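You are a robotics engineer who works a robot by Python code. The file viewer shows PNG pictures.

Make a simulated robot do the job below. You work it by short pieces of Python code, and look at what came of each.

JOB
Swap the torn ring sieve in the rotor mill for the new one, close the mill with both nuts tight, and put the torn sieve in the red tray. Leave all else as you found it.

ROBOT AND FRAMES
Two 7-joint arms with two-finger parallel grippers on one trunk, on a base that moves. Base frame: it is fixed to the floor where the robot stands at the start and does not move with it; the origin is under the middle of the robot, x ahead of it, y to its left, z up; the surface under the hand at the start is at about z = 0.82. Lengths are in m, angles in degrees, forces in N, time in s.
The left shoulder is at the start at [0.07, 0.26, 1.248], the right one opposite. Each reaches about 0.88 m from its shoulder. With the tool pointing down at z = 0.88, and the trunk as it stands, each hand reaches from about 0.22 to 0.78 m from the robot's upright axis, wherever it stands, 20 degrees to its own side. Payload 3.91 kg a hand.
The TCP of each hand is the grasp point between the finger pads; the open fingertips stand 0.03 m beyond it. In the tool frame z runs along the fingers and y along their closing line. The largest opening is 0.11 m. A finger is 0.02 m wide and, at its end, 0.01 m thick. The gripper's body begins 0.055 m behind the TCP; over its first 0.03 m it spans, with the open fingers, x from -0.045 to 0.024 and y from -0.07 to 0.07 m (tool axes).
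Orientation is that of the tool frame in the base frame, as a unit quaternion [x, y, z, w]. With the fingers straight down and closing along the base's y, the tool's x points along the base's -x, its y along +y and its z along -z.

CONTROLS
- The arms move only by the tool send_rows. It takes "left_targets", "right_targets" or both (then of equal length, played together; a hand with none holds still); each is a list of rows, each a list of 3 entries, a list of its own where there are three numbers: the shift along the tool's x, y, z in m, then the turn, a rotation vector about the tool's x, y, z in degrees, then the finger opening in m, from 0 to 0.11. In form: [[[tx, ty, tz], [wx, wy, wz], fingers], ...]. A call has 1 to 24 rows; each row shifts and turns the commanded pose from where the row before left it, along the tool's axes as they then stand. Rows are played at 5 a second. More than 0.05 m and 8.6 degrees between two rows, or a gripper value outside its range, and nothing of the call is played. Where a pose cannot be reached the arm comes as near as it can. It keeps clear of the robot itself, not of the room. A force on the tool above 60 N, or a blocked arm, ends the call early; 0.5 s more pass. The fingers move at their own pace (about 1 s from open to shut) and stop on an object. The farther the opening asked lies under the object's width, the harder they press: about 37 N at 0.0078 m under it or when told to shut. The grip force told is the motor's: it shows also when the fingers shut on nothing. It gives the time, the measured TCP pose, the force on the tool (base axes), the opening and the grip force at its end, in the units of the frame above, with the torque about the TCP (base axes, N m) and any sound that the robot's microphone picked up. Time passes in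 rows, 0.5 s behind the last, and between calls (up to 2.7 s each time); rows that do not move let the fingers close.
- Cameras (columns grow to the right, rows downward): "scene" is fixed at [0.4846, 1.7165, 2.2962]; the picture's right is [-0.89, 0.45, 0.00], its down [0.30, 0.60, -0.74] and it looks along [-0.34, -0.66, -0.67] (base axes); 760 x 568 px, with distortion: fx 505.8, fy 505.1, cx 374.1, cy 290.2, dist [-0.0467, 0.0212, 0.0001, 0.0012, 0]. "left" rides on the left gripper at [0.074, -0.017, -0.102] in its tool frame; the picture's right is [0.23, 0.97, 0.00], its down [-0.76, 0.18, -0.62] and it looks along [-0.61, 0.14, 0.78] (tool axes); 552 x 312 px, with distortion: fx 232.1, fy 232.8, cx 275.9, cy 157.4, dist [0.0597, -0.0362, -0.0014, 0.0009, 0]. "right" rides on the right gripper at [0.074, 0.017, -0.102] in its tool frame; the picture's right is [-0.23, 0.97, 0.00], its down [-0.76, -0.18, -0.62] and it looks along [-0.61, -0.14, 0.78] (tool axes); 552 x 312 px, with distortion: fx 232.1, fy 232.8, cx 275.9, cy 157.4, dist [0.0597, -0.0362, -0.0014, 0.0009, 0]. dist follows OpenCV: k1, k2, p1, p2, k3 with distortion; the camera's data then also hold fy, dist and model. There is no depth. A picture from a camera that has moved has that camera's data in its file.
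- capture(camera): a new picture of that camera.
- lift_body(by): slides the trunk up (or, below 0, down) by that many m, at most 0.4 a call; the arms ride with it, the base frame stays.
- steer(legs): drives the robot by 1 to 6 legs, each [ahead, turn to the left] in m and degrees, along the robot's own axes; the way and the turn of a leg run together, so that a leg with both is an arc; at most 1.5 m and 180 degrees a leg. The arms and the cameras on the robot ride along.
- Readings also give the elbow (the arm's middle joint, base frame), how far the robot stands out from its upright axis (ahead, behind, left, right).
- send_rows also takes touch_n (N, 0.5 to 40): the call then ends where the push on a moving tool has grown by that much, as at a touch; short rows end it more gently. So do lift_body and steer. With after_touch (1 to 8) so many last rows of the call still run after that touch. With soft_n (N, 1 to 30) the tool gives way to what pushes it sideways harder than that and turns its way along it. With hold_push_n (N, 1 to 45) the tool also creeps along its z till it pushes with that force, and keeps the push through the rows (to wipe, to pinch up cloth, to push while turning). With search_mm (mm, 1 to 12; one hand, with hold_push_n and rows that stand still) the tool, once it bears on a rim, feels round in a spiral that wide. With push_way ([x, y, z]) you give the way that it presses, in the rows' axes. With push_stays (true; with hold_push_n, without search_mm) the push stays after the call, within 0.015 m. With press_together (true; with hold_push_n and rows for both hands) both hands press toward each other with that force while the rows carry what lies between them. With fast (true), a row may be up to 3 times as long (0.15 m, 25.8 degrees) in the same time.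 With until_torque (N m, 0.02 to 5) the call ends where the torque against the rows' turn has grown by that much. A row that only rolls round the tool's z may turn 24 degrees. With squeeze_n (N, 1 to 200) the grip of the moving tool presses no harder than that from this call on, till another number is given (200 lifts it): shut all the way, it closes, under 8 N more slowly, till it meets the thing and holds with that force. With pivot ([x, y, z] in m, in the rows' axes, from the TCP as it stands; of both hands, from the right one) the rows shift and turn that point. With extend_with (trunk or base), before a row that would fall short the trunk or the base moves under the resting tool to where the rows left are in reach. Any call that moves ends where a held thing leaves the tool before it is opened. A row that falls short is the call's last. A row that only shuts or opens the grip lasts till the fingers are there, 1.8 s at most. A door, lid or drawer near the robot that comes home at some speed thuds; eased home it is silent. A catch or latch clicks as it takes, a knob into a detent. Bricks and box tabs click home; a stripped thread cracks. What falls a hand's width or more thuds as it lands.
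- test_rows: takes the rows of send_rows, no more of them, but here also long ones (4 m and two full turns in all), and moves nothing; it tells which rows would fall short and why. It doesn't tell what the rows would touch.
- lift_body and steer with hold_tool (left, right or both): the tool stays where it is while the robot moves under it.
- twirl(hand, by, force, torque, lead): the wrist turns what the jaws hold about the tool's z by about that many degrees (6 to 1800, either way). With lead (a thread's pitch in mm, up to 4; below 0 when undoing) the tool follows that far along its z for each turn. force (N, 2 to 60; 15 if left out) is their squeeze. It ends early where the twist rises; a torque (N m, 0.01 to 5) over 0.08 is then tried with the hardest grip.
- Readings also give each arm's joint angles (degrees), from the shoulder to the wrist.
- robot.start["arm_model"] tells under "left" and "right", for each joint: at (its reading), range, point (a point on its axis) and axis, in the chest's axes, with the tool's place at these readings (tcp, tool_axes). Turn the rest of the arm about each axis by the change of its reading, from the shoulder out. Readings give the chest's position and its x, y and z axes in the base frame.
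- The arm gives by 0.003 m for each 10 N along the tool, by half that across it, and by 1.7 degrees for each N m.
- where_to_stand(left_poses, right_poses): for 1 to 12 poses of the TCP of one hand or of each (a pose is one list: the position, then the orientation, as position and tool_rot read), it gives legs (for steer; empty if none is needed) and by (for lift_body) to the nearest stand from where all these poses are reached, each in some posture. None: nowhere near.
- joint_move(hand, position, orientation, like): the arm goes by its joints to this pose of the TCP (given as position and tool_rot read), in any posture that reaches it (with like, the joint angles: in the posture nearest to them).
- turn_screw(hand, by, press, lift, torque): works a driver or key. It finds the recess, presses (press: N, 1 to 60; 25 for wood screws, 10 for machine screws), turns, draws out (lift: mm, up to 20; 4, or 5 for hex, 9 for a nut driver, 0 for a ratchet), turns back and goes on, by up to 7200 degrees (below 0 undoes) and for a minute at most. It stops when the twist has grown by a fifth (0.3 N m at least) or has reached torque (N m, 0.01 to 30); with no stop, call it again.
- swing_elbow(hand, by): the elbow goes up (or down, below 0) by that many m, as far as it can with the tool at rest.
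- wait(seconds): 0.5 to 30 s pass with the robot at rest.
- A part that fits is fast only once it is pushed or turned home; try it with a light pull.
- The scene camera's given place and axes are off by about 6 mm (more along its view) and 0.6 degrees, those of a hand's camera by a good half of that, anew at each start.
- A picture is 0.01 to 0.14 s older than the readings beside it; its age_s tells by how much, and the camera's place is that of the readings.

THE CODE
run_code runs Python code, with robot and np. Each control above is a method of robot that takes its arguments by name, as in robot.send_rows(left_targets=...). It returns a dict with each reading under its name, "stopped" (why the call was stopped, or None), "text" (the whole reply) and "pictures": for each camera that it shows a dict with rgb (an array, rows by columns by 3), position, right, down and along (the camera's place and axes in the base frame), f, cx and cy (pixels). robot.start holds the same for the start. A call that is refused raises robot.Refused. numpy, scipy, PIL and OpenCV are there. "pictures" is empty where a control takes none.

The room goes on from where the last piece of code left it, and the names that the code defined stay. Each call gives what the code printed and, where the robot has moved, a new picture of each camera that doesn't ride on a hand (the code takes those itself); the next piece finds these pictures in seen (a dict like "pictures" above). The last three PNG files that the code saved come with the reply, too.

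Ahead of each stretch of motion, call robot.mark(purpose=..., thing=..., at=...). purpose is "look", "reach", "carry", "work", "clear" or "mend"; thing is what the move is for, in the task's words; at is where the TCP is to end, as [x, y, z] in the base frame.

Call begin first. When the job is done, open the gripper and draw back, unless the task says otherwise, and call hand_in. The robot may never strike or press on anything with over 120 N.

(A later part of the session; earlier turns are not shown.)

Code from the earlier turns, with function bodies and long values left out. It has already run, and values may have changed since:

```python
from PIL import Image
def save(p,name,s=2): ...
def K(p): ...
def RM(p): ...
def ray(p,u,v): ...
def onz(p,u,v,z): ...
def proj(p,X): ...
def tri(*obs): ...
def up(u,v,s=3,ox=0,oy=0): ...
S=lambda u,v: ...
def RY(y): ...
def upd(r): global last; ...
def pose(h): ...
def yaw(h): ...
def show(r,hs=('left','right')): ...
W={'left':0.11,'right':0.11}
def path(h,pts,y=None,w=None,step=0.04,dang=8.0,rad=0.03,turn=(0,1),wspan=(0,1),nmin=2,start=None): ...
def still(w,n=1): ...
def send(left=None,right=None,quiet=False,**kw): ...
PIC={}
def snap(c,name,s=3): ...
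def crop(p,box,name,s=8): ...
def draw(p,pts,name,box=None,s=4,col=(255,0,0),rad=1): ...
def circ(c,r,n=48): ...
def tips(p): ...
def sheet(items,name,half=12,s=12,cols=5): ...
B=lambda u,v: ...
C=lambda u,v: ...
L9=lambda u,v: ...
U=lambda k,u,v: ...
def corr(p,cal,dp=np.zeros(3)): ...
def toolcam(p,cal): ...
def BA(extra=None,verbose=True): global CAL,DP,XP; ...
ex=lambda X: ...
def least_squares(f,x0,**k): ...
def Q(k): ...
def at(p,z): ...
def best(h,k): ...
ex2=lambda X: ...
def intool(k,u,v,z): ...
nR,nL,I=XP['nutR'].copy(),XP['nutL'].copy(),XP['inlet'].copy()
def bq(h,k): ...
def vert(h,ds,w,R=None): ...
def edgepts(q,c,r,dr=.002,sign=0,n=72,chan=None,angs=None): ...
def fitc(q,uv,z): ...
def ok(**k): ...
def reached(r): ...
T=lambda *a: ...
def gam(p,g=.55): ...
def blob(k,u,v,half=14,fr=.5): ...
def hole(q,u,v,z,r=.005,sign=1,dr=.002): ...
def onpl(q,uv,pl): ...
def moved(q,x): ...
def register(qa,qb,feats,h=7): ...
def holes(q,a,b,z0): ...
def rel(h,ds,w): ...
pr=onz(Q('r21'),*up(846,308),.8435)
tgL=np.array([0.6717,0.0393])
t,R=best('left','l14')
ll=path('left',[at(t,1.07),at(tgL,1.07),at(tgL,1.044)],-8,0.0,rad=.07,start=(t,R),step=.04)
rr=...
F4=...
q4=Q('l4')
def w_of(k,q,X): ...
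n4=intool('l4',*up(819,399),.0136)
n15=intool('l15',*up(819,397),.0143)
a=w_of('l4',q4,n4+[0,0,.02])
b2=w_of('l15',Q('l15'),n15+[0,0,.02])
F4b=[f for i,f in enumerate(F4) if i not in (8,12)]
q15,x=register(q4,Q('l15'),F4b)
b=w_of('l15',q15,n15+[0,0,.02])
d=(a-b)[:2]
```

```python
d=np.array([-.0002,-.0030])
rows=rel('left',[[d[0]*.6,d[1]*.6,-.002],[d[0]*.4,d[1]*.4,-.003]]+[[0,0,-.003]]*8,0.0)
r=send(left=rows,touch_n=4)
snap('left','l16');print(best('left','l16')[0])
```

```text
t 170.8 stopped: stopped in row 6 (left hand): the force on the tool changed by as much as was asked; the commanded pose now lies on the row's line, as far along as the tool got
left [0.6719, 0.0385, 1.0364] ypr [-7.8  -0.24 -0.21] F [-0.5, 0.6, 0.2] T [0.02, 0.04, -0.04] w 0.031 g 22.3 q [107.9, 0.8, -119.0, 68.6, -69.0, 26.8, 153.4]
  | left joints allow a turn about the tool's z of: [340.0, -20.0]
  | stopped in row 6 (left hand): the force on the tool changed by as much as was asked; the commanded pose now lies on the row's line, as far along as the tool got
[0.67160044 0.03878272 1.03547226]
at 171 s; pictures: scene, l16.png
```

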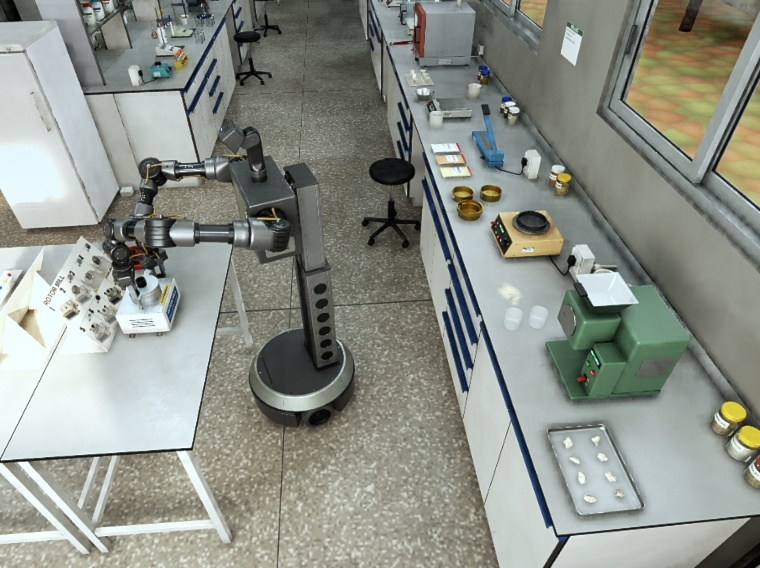

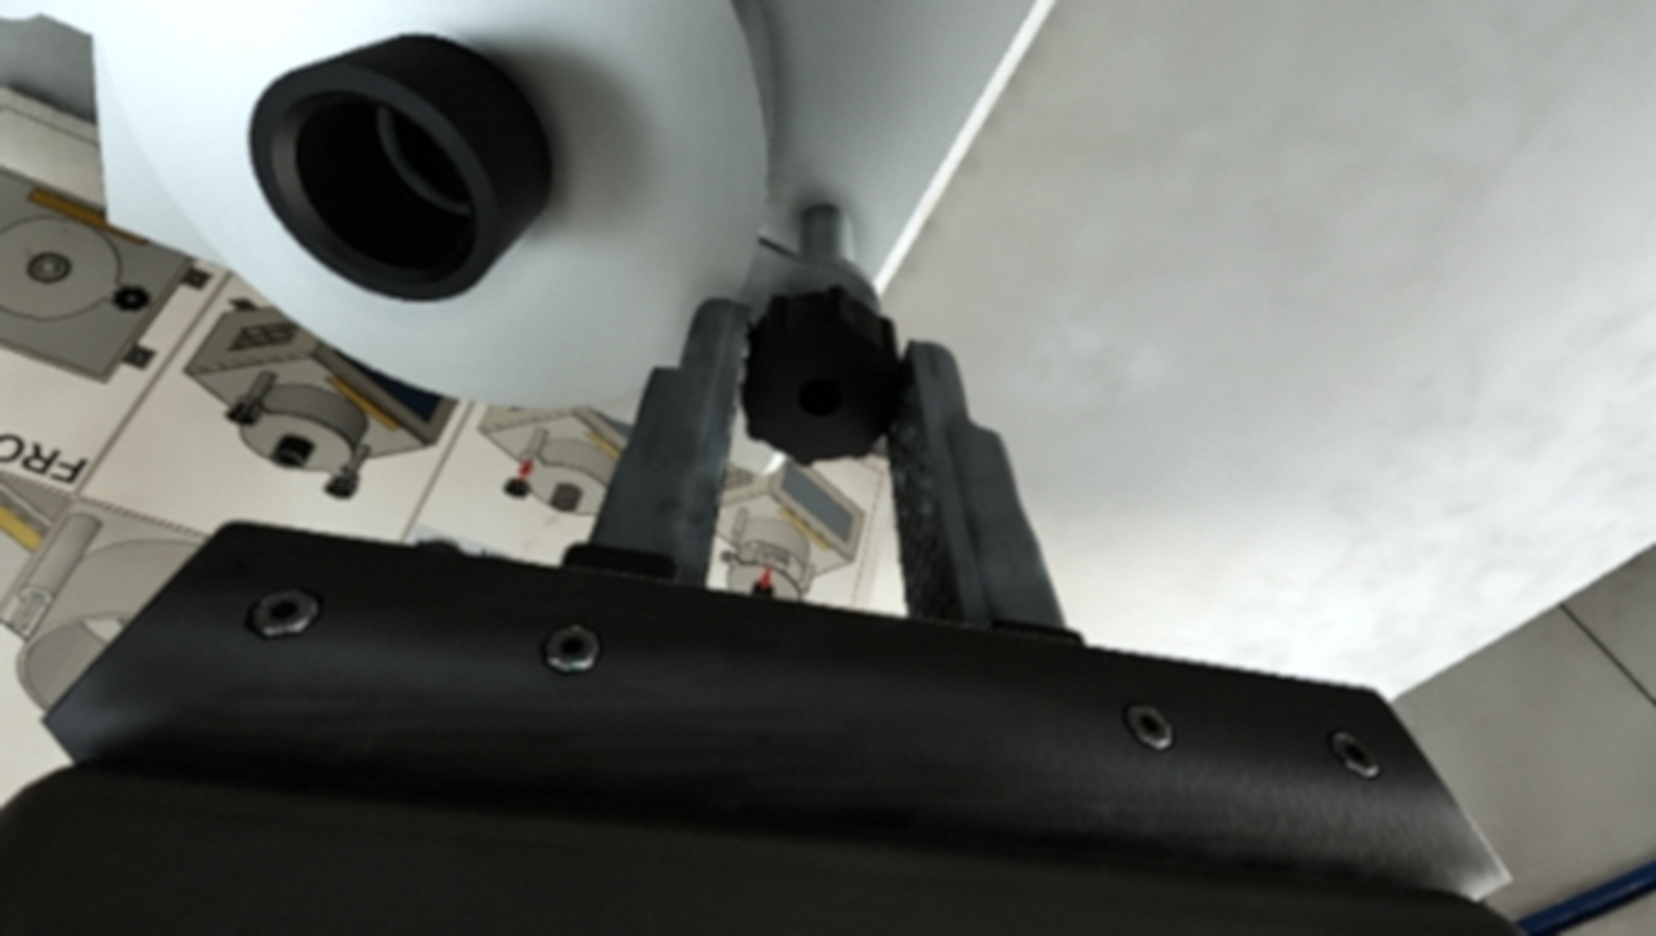

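```python
ims=[]
for k,zt in (('l3',1.0206),('l4',1.0309),('l15',1.0459),('l16',1.0355)):
    tc=toolcam(PIC[k],CAL)
    draw(gam(tc,.7),np.vstack([circ([0,0,zt-.933],.008,24),circ([0,0,zt-.988],.0135,48),circ([0,0,zt-.988],.004,24),circ([0,0,.014],.0043,24)]),'t.png',(250,60,300,145),12); ims.append(np.array(Image.open('t.png')))
Image.fromarray(np.hstack(ims[:2])).save('a.png');Image.fromarray(np.hstack(ims[2:])).save('b.png')
import os; os.remove('t.png')
```

```text
at 171 s; pictures: a.png, b.png
```

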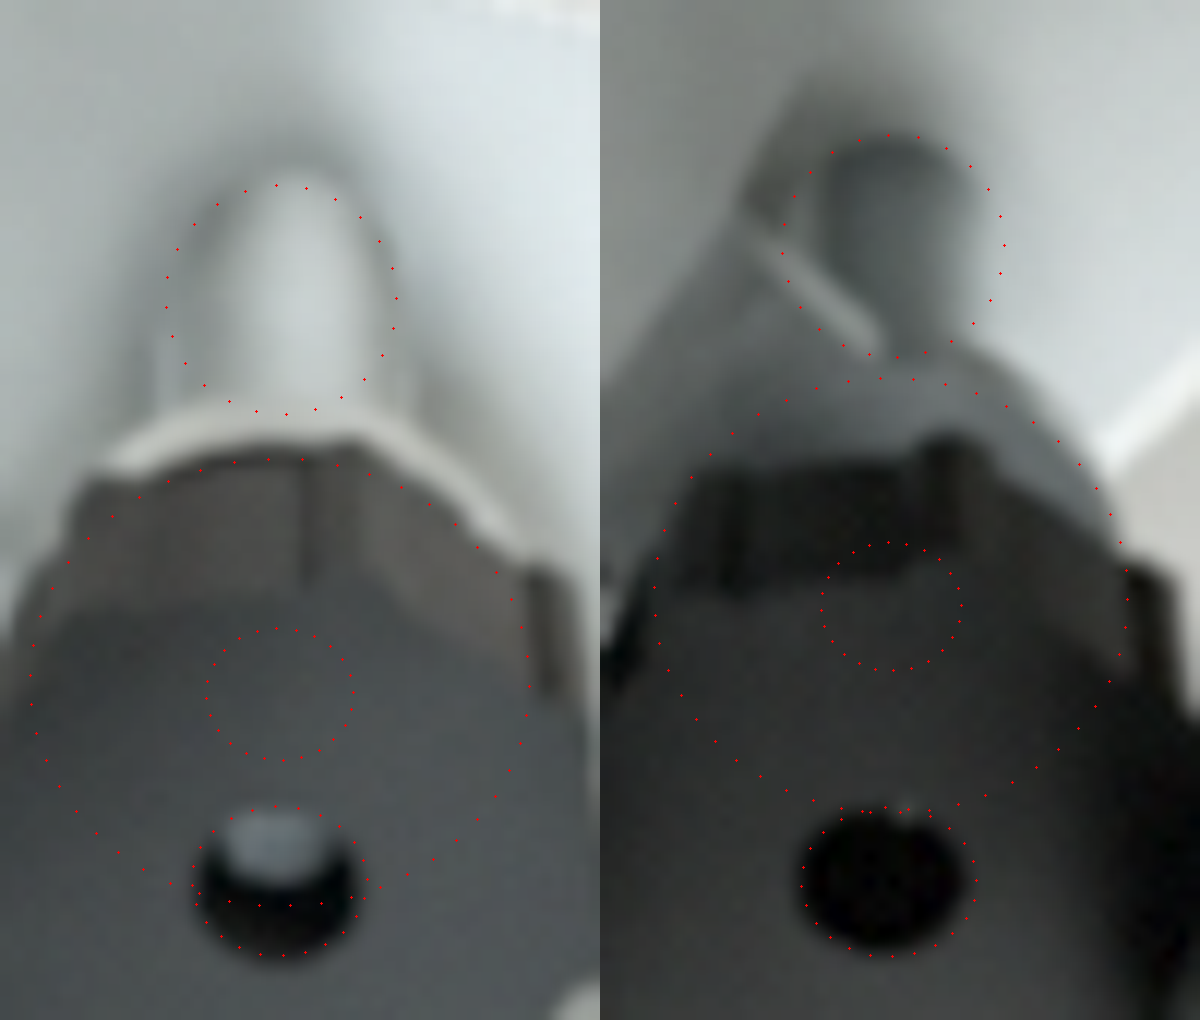

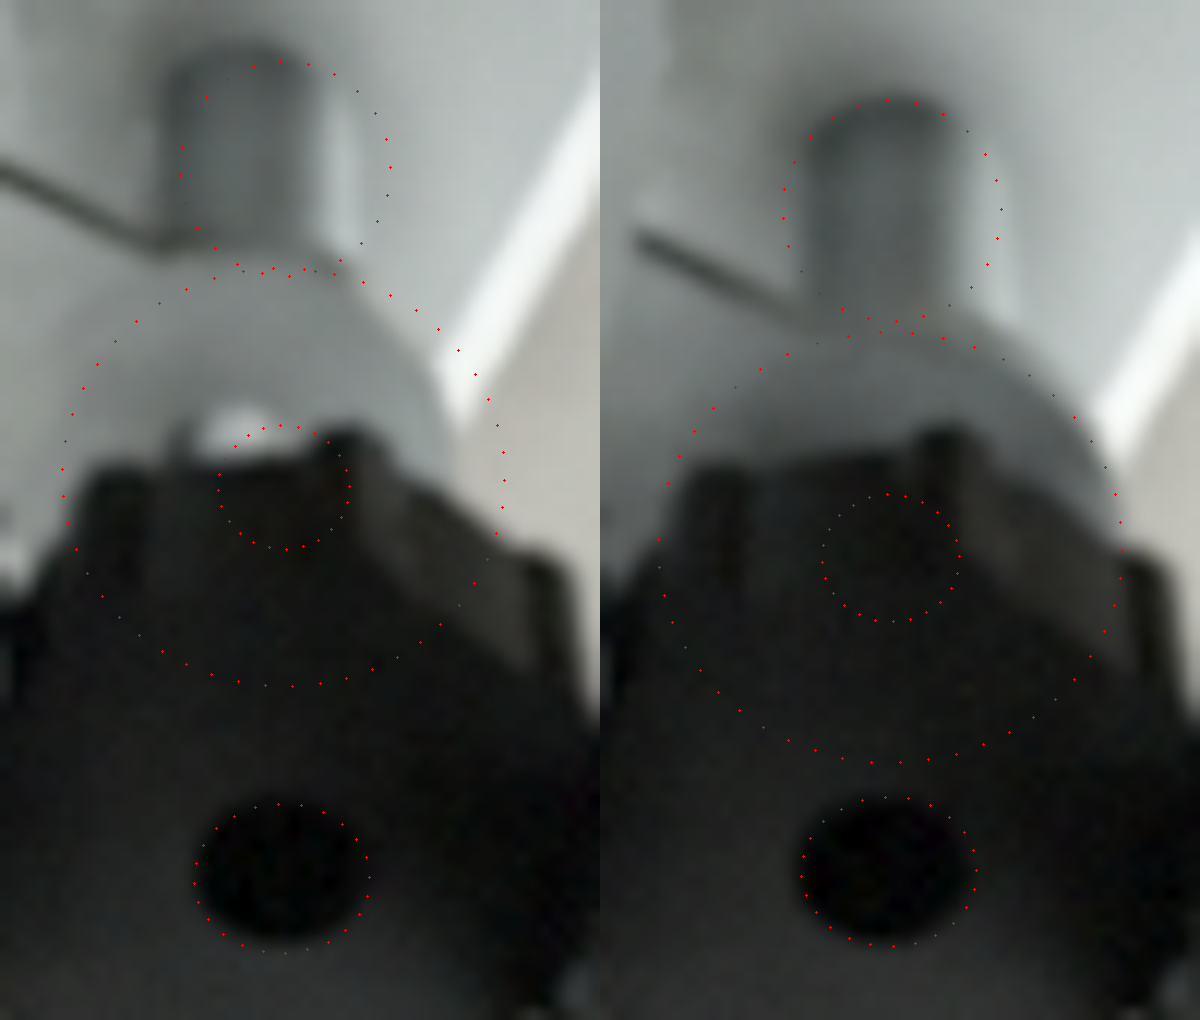

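```python
robot.mark(purpose='work',thing='left nut',at=[tgL[0],tgL[1],1.022])
r=send(left=still(0.0,3),hold_push_n=8,search_mm=2)
snap('left','l17');print(best('left','l17')[0])
```

```text
t 188.5 stopped: None
left [0.6707, 0.0389, 1.0267] ypr [-8.83 -0.24 -0.1 ] F [2.3, 1.1, 8.6] T [-0.01, 0.08, 0.02] w 0.031 g 22.1 q [105.3, 1.3, -115.6, 67.4, -72.1, 23.5, 150.6]
  | left joints allow a turn about the tool's z of: [340.0, -20.0]
  | the left tool went since the first touch: [-0.0001, 0.0, -0.0003]
[0.67059399 0.03932083 1.02620733]
at 189 s; pictures: scene, l17.png
```

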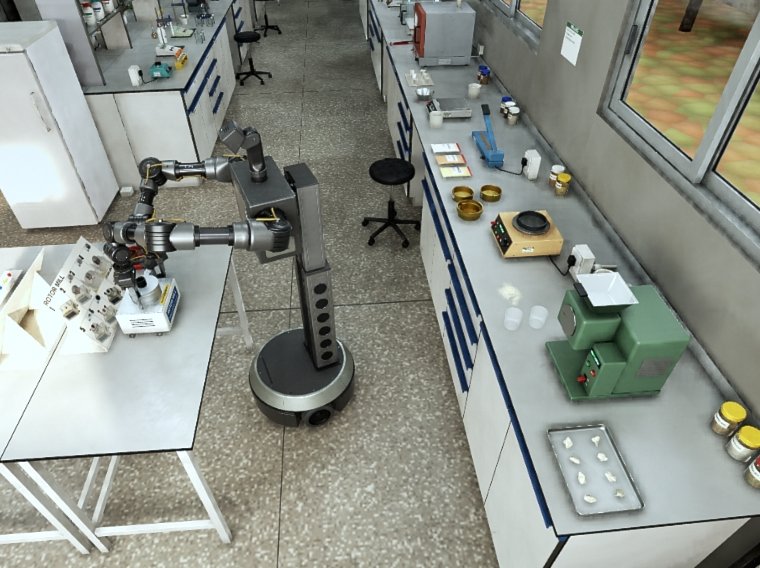

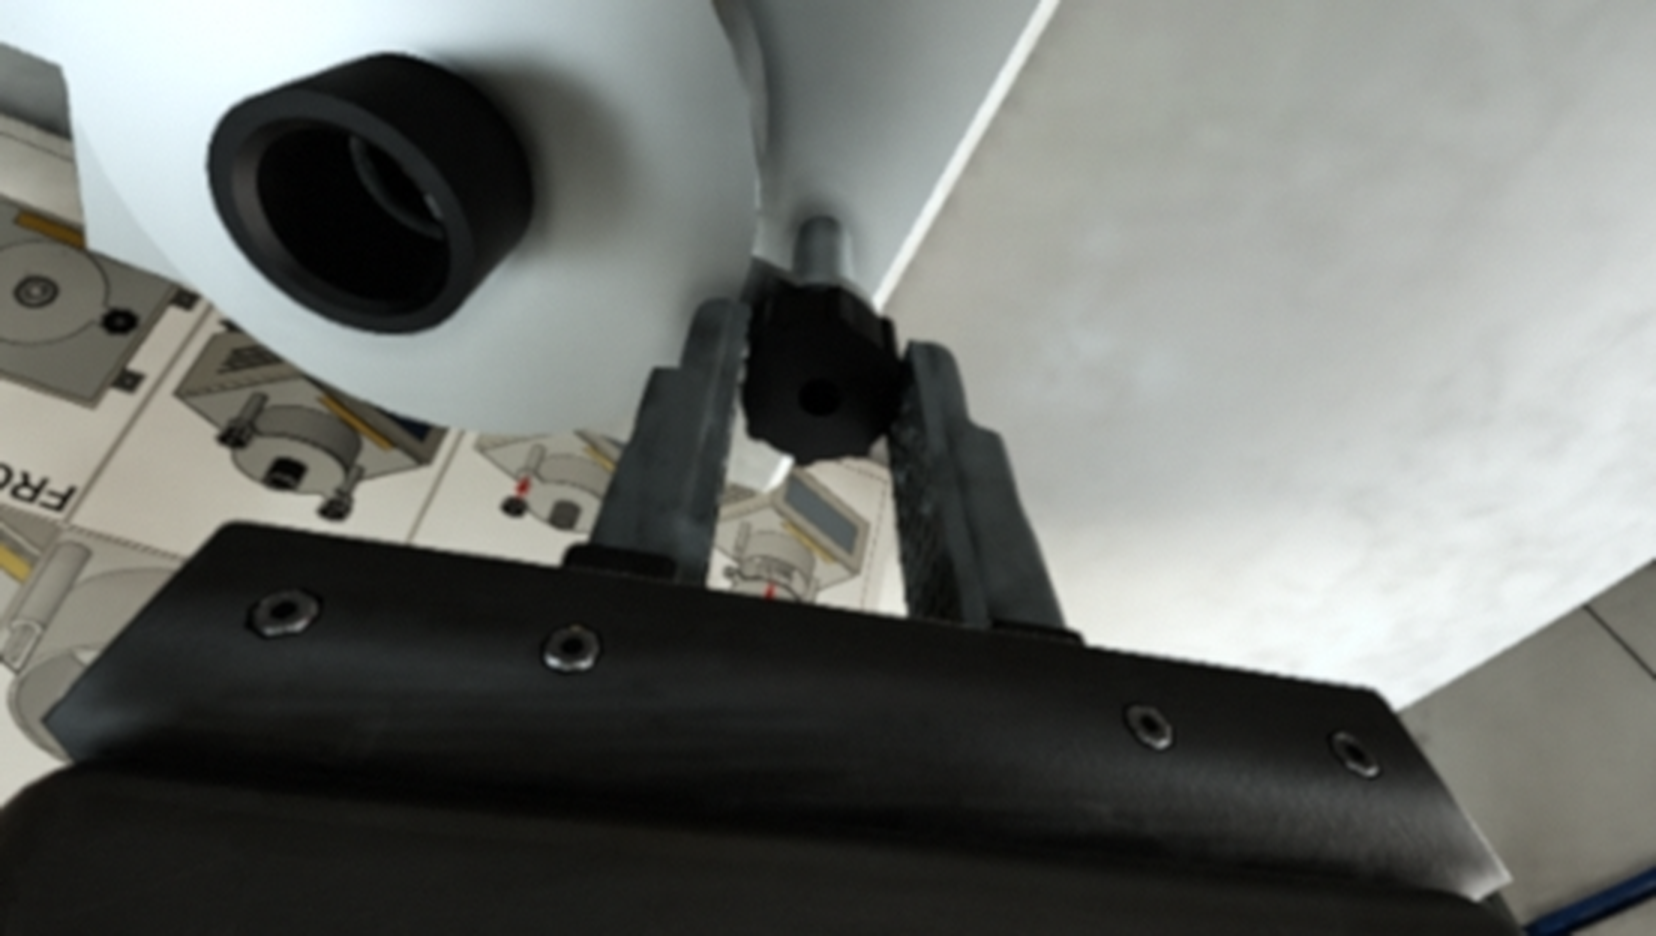

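```python
r=upd(robot.twirl(hand='left',by=1800,force=20,torque=1.0,lead=1.25)); show(r,['left']); W['left']=r['left_width']
snap('left','l18');print(best('left','l18')[0])
```

```text
t 233.3 stopped: it turns too hard, or the strokes slip, at about 0.69 N m
left [0.6722, 0.0402, 1.0204] ypr [118.98   0.27   0.24] F [-0.9, 0.2, -0.4] T [-0.01, 0.0, -0.03] w 0.0477 g 0.1 q [104.7, 1.4, -115.4, 66.9, -72.0, 23.3, -82.0]
  | fingers rolled: 1132.0
  | strokes: 8
  | stopped: it turns too hard, or the strokes slip, at about 0.69 N m
[0.67240648 0.038922   1.02107193]
at 233 s; pictures: scene, l18.png
```

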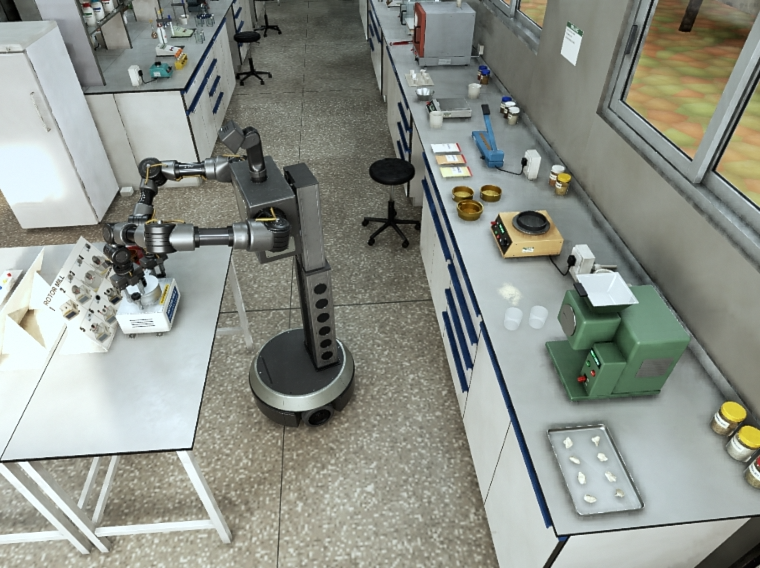

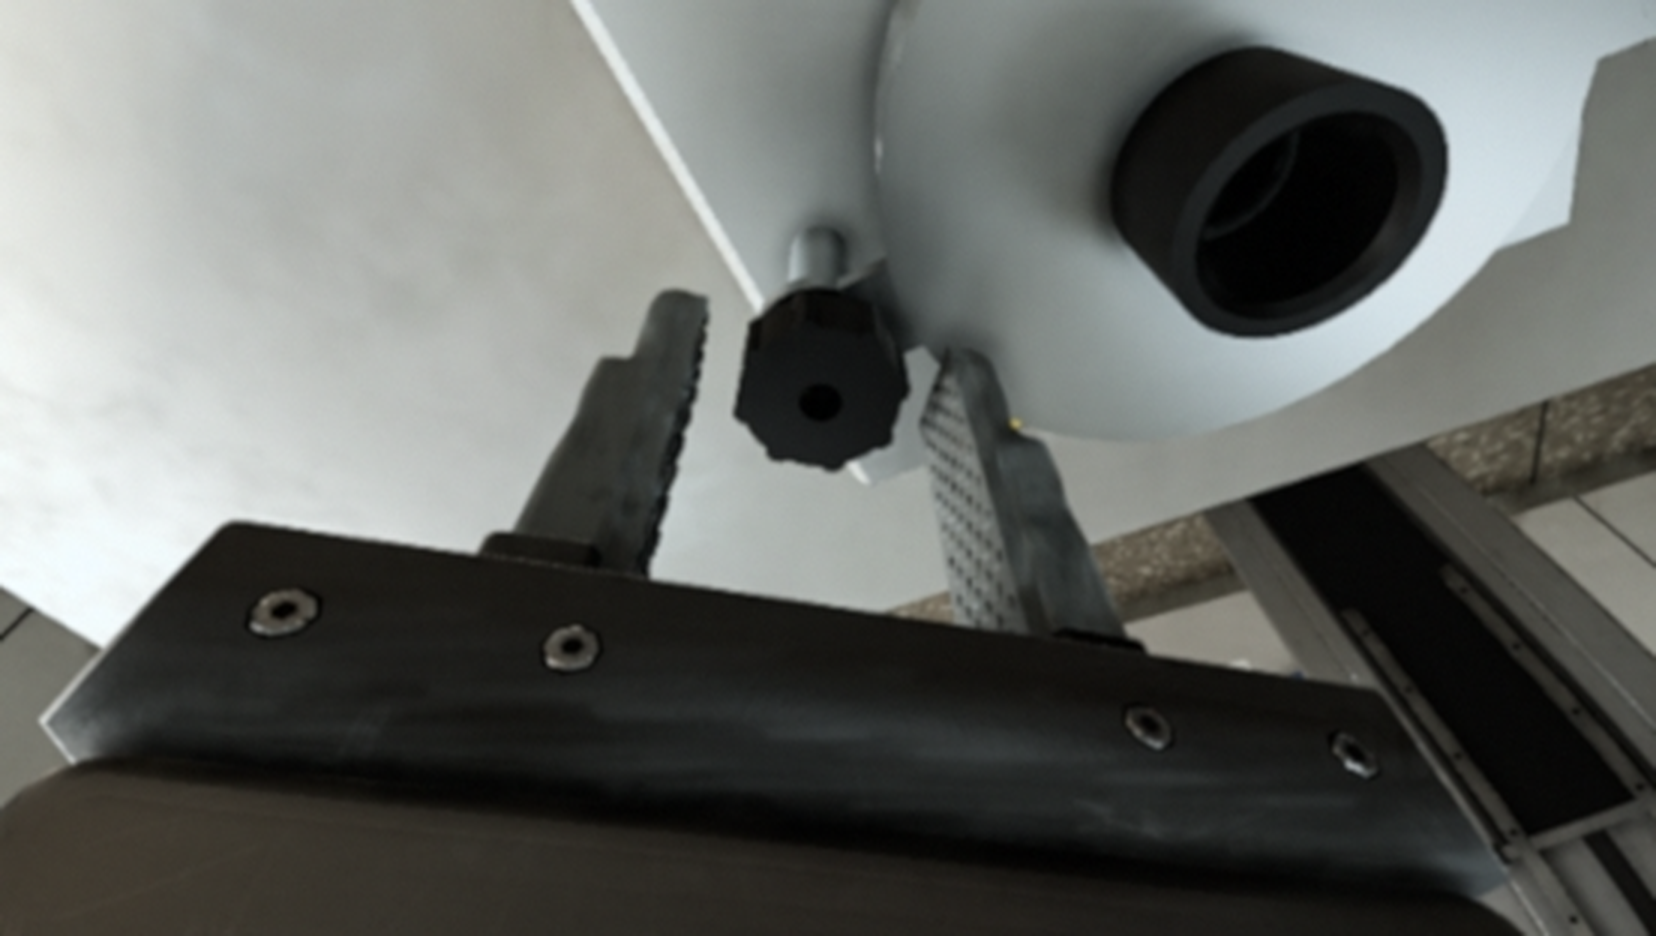

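```python
print('left nut top',[onz(Q('l18'),*up(820,402),z).round(4) for z in (1.007,1.008,1.009)])
n22=intool('r22',*up(848,394),.0155); print(n22)
tgR=np.array([0.6107,-0.1127])-RY(-45).apply(n22)[:2]; print(tgR)
t,R=best('left','l18')
ll=vert('left',[.008,.016],W['left'])+path('left',[at(t,1.10),(0.63,0.25,1.13)],None,None,rad=.05,start=(t+[0,0,.024],R),step=.04)
t,R=best('right','r22')
rr=still(0.0,2)+path('right',[at(t,1.07),at(tgR,1.07),at(tgR,1.047)],-45,0.0,rad=.07,start=(t,R),step=.035)
robot.mark(purpose='carry',thing='right nut',at=[tgR[0],tgR[1],1.027])
ok(right_targets=rr)
if ok(left_targets=ll):
    r=send(left=ll,right=rr)
    snap('right','r23');snap('left','l19');print(best('right','r23')[0])
```

```text
left nut top [array([0.6722, 0.0395, 1.007 ]), array([0.6727, 0.039 , 1.008 ]), array([0.6731, 0.0385, 1.009 ])]
[-0.00124467 -0.00034655  0.0155    ]
[ 0.61006493 -0.11157484]
every row is in reach
every row is in reach
t 236.6 stopped: None
left [0.6287, 0.2505, 1.1292] ypr [119.08   0.27   0.24] F [0.0, -0.3, -0.5] T [0.01, 0.03, -0.01] w 0.0477 g 0.1 q [123.9, 30.5, -122.0, 94.3, -74.2, 27.9, -88.3]
right [0.61, -0.1141, 1.0463] ypr [-45.28   0.45   0.18] F [-0.2, 0.1, -0.1] T [0.03, 0.01, -0.01] w 0.031 g 19.2 q [111.8, 7.0, -116.6, 87.4, -66.8, 22.8, -147.7]
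  | left joints allow a turn about the tool's z of: [90.0, -260.0]
  | right joints allow a turn about the tool's z of: [320.0, -30.0]
[ 0.61075339 -0.11352563  1.04712089]
at 237 s; pictures: scene, r23.png, l19.png
```

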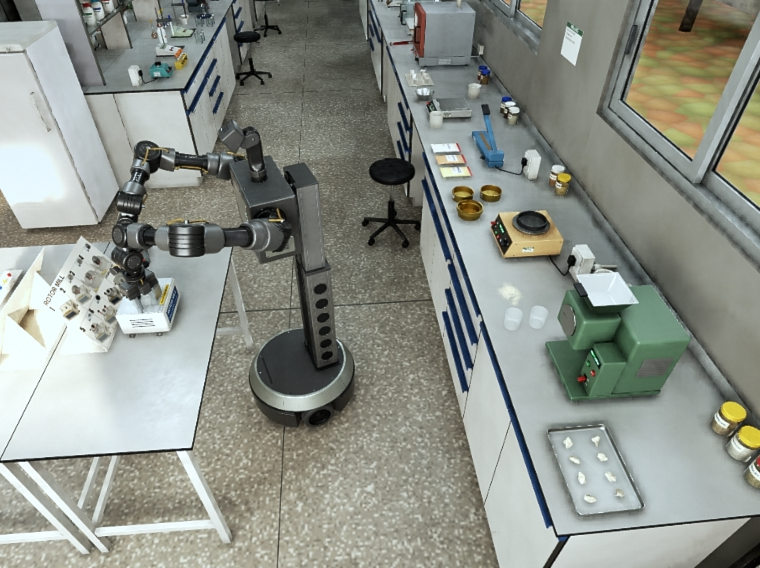

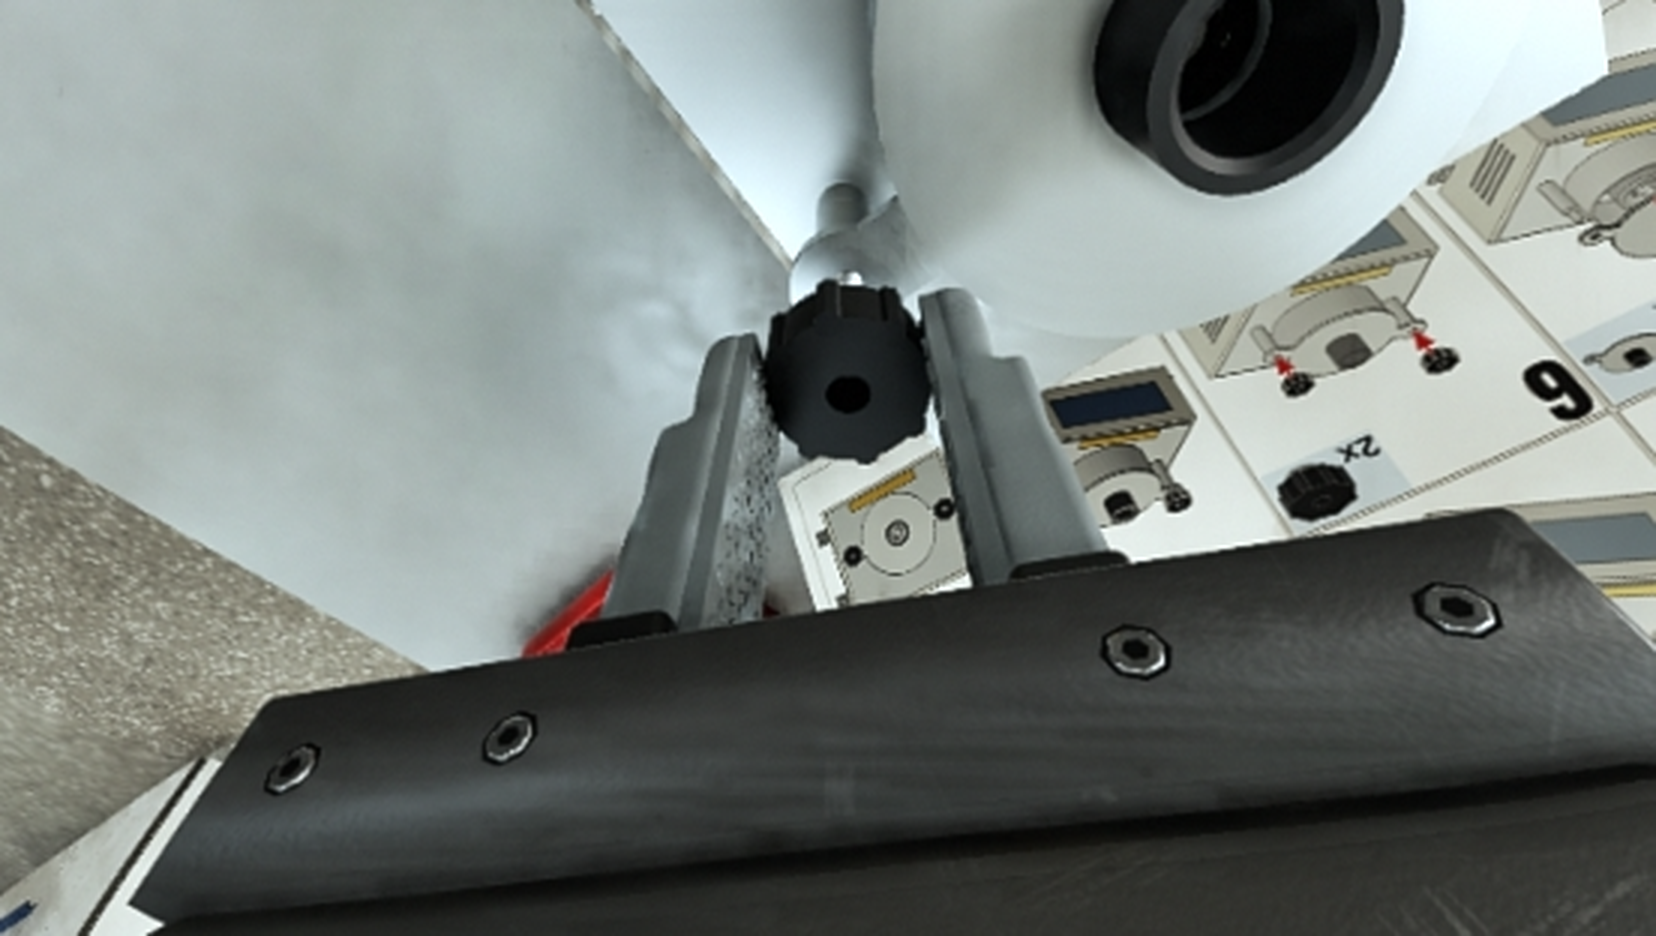

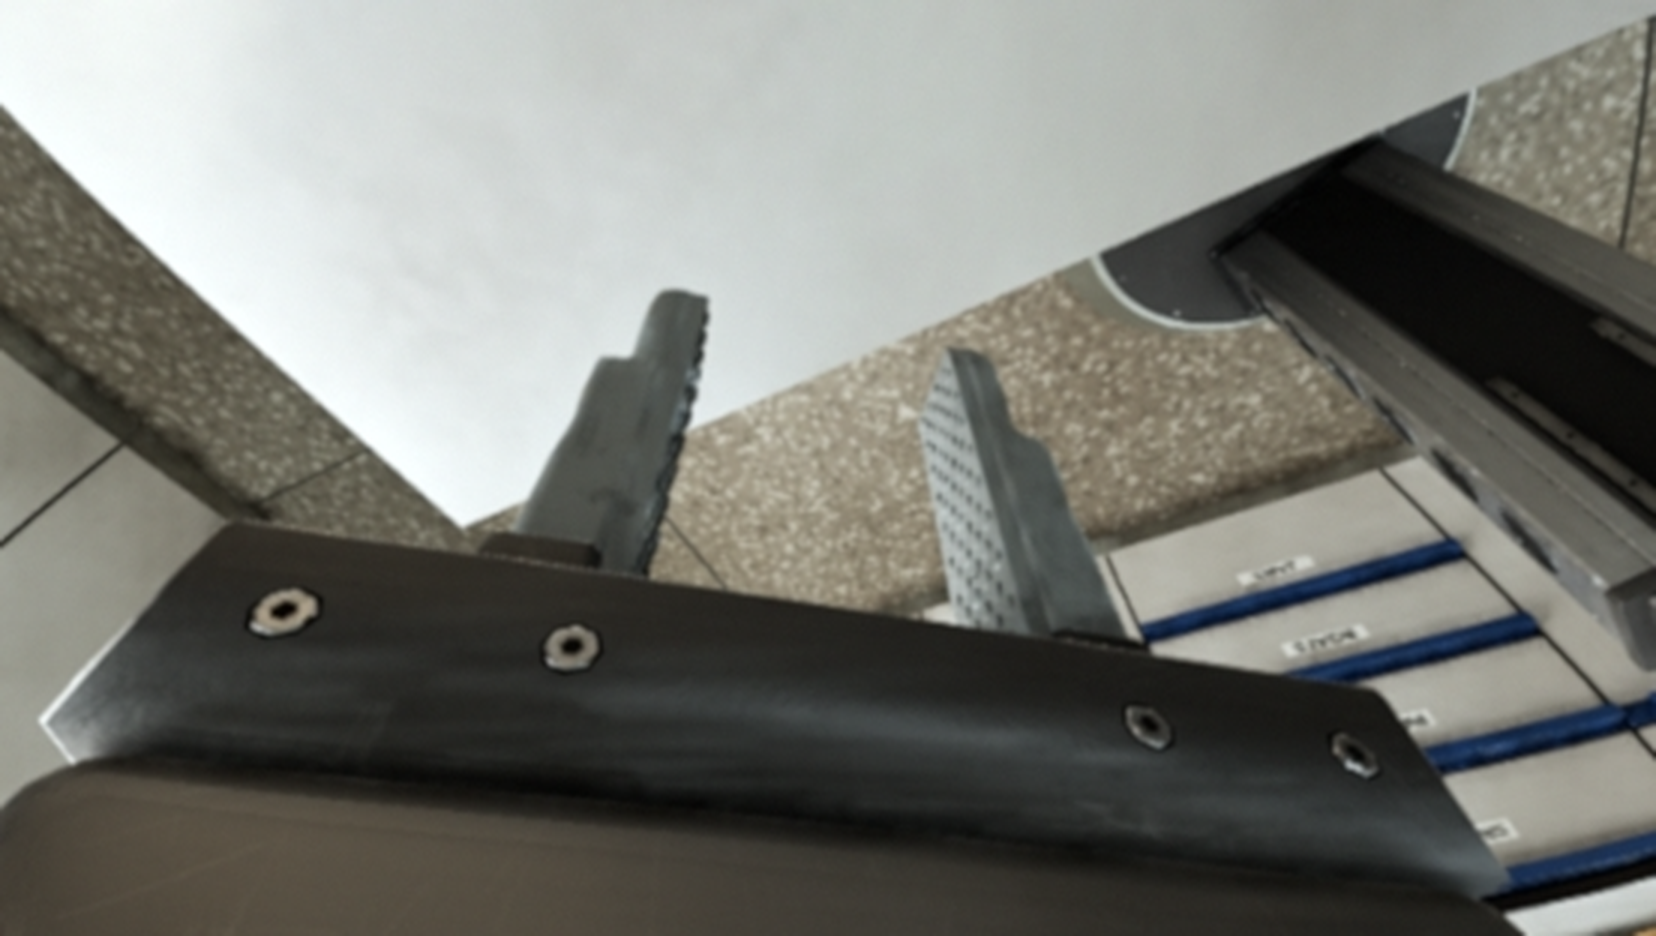

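```python
ims=[]
for k,zt,uv,zn in (('r2',1.0247,(847,388),.017),('r4',1.0355,(847,383),.0178),('r23',1.0471,(848,394),.0155)):
    tc=toolcam(PIC[k],CAL); n=intool(k,*up(*uv),zn)
    draw(gam(tc,.8),np.vstack([circ(at(n,zt-.933),.008,24),circ(at(n,zt-.988),.0138,48),circ(at(n,zt-.988),.004,24),circ(n,.0043,24)]),'t.png',(258,55,308,145),11); ims.append(np.array(Image.open('t.png')))
os.remove('t.png');Image.fromarray(np.hstack(ims)).save('a.png')
print(w_of('r23',Q('r23'),n22+[0,0,.02]),w_of('r4',Q('r4'),intool('r4',*up(847,383),.0178)+[0,0,.02]),nR)
q23,x=register(Q('r4'),Q('r23'),[(1216,482,'card'),(1343,483,'card'),(1265,458,'card'),(869,538,'card'),(818,553,'card'),(810,510,'card'),(1410,330,'card'),(1492,398,'card'),(1465,350,'card'),(840,208,'top')])
print(w_of('r23',q23,n22+[0,0,.02]))
```

```text
[ 0.61126828 -0.11437532  1.01161128] [ 0.61101658 -0.11251744  0.99753375] [ 0.61049382 -0.11272741  1.00772731]
reg [-2.98  0.18 -3.57] [-0.11 -0.89 -0.03] res [0.62 0.82 0.7  0.52 0.07 0.3  3.7  0.94 1.07 0.36]
[ 0.61034372 -0.11447184  1.00878043]
at 237 s; pictures: a.png
```

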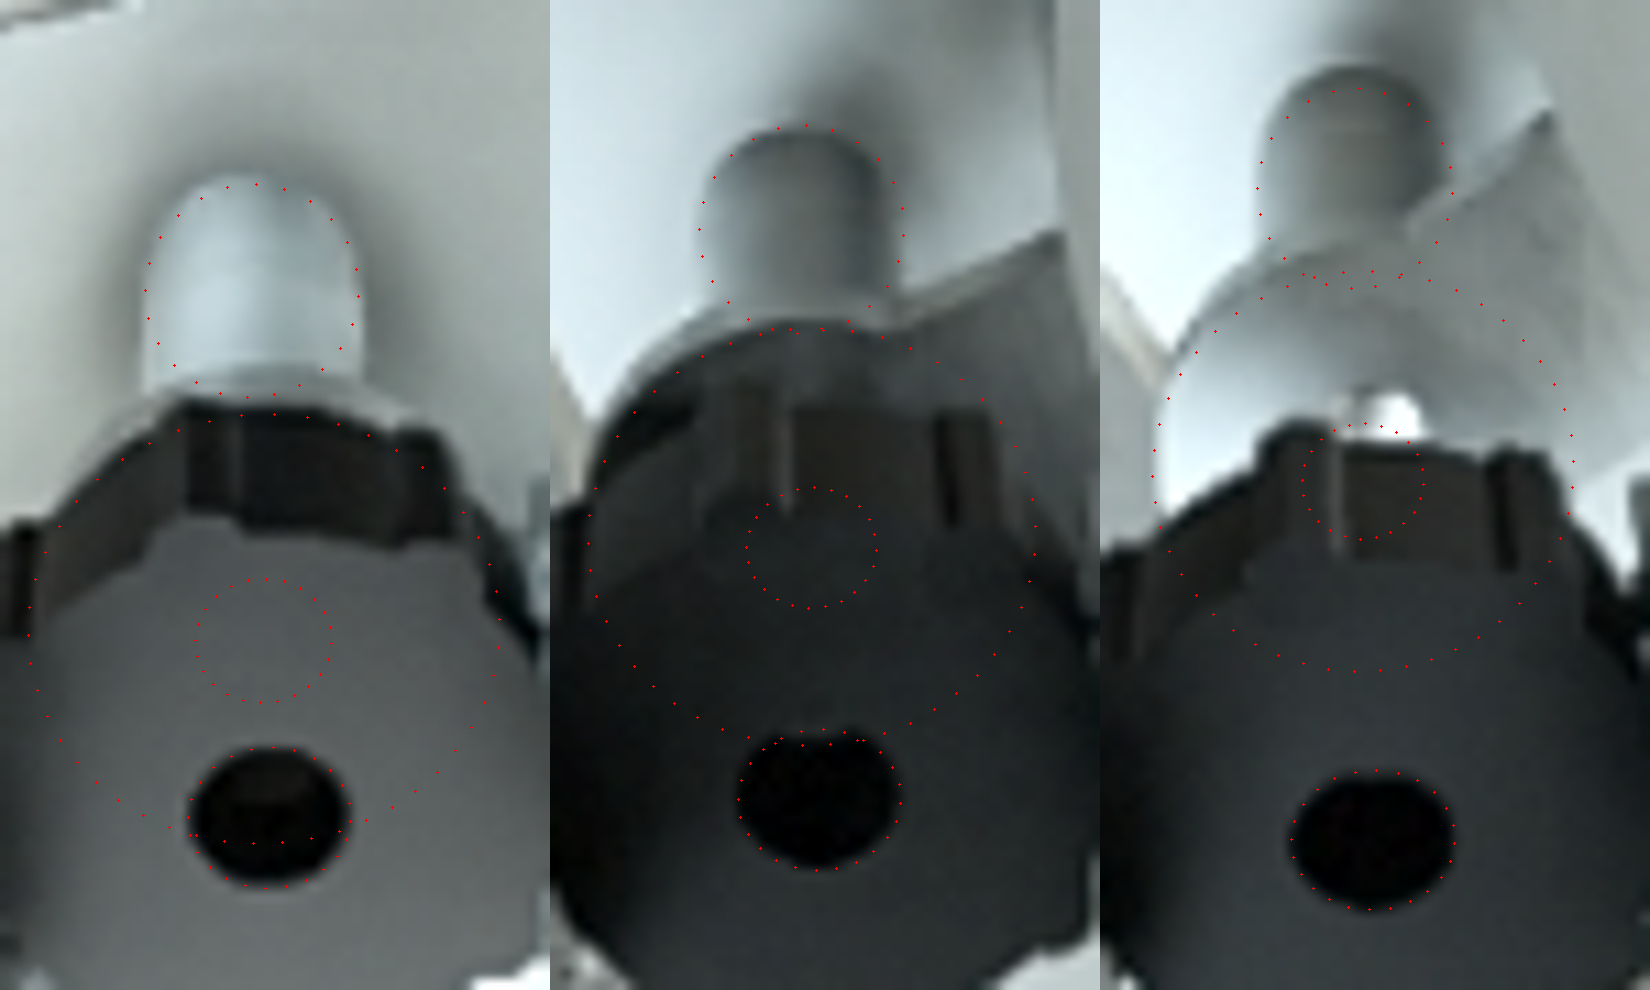

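```python
d=np.array([-.0008,.0017])
rows=rel('right',[[d[0]*.6,d[1]*.6,-.002],[d[0]*.4,d[1]*.4,-.003]]+[[0,0,-.003]]*7,0.0)
r=send(right=rows,touch_n=9)
snap('right','r24');print(best('right','r24')[0])
```

```text
t 239.1 stopped: stopped in row 9 (right hand): the force on the tool changed by as much as was asked; the commanded pose now lies on the row's line, as far along as the tool got
right [0.6087, -0.1114, 1.0272] ypr [-4.528e+01  1.100e-01 -4.000e-02] F [1.3, -0.8, 0.3] T [-0.02, 0.0, 0.02] w 0.031 g 19.6 q [109.8, 6.5, -117.2, 87.4, -65.9, 20.8, -147.2]
  | right joints allow a turn about the tool's z of: [320.0, -30.0]
  | stopped in row 9 (right hand): the force on the tool changed by as much as was asked; the commanded pose now lies on the row's line, as far along as the tool got
[ 0.60941849 -0.1115002   1.02796603]
at 239 s; pictures: scene, r24.png
```

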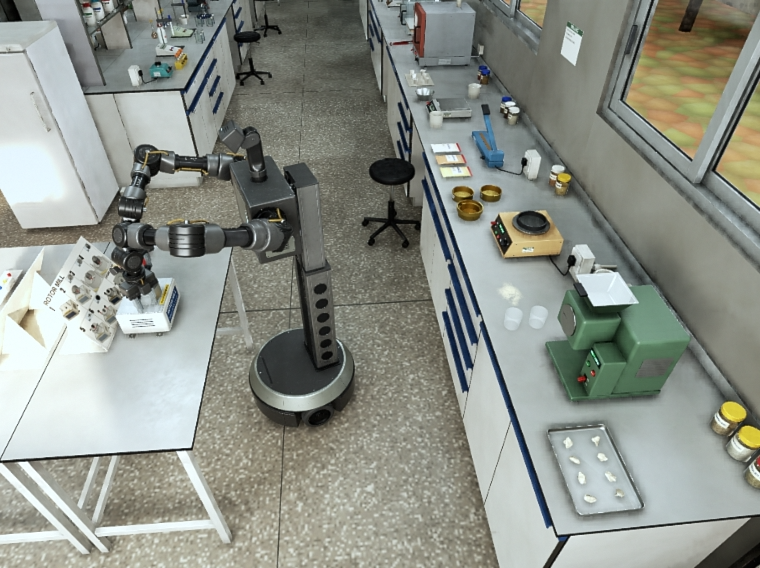

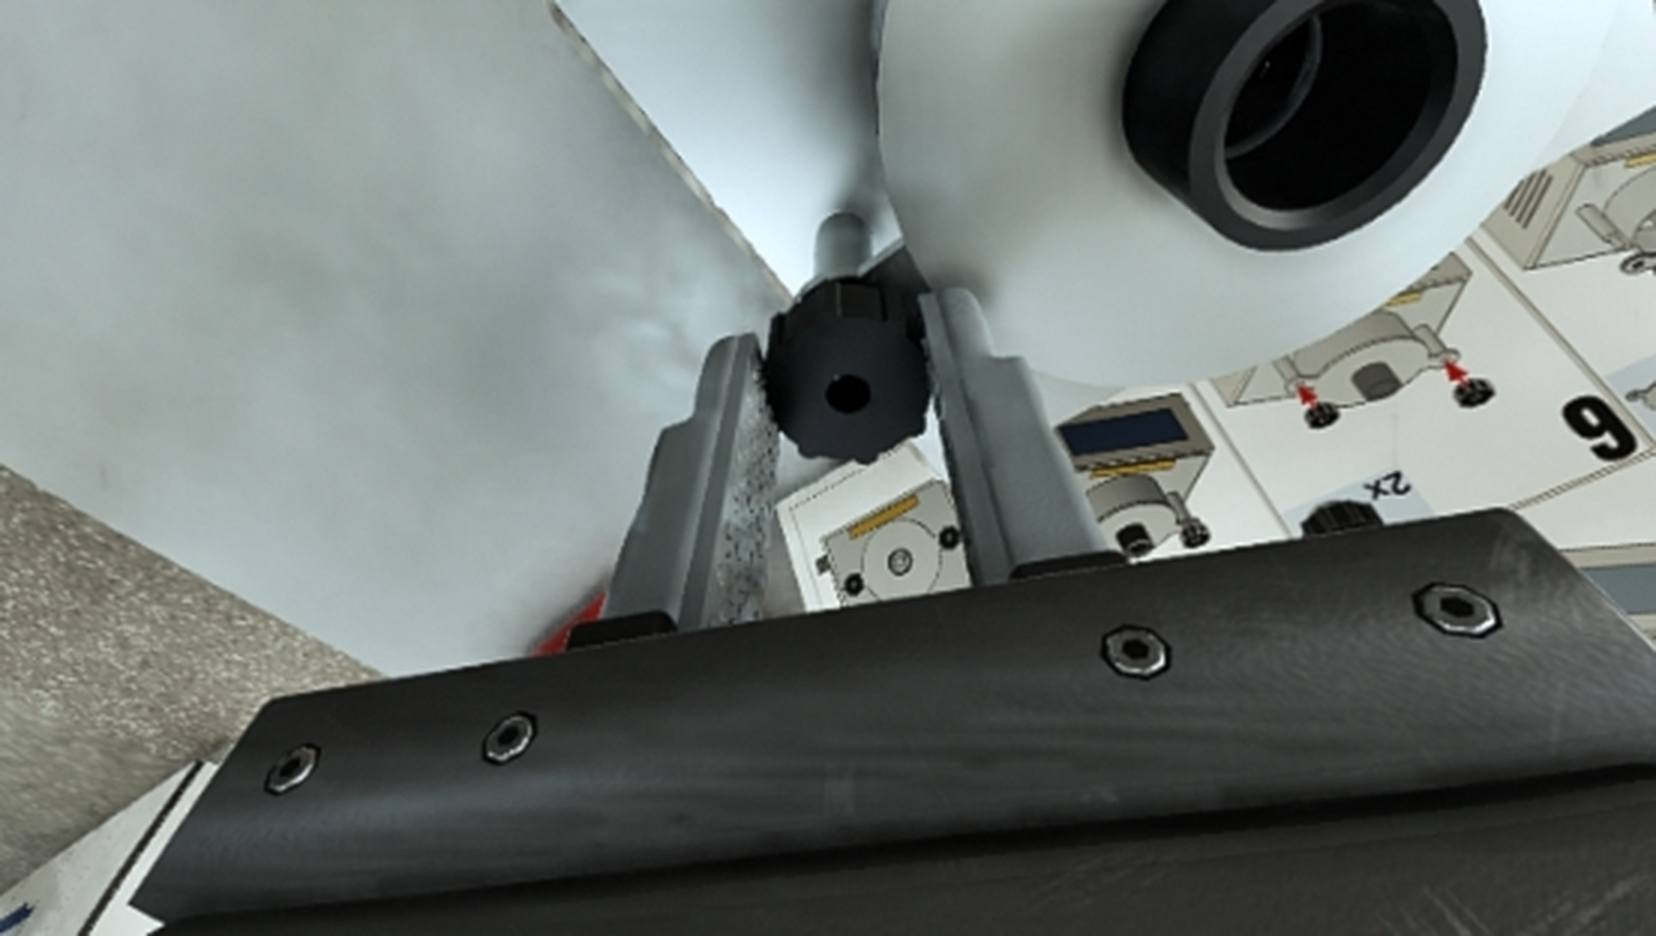

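```python
robot.mark(purpose='work',thing='right nut',at=[0.6105,-0.1127,1.023])
r=upd(robot.twirl(hand='right',by=1800,force=20,torque=1.0,lead=1.25)); show(r,['right']); W['right']=r['right_width']
snap('right','r25');print(best('right','r25')[0])
```

```text
t 284.5 stopped: it turns too hard, or the strokes slip, at about 0.49 N m
right [0.6097, -0.1132, 1.024] ypr [ 1.4915e+02 -3.9000e-01 -1.3000e-01] F [-0.6, -0.6, -0.1] T [0.01, 0.04, -0.02] w 0.0477 g 0.0 q [102.9, 8.6, -105.4, 84.2, -77.7, 14.3, 13.2]
  | fingers rolled: 1057.0
  | strokes: 8
  | stopped: it turns too hard, or the strokes slip, at about 0.49 N m
[ 0.61018551 -0.11374133  1.02438867]
at 285 s; pictures: scene, r25.png
```

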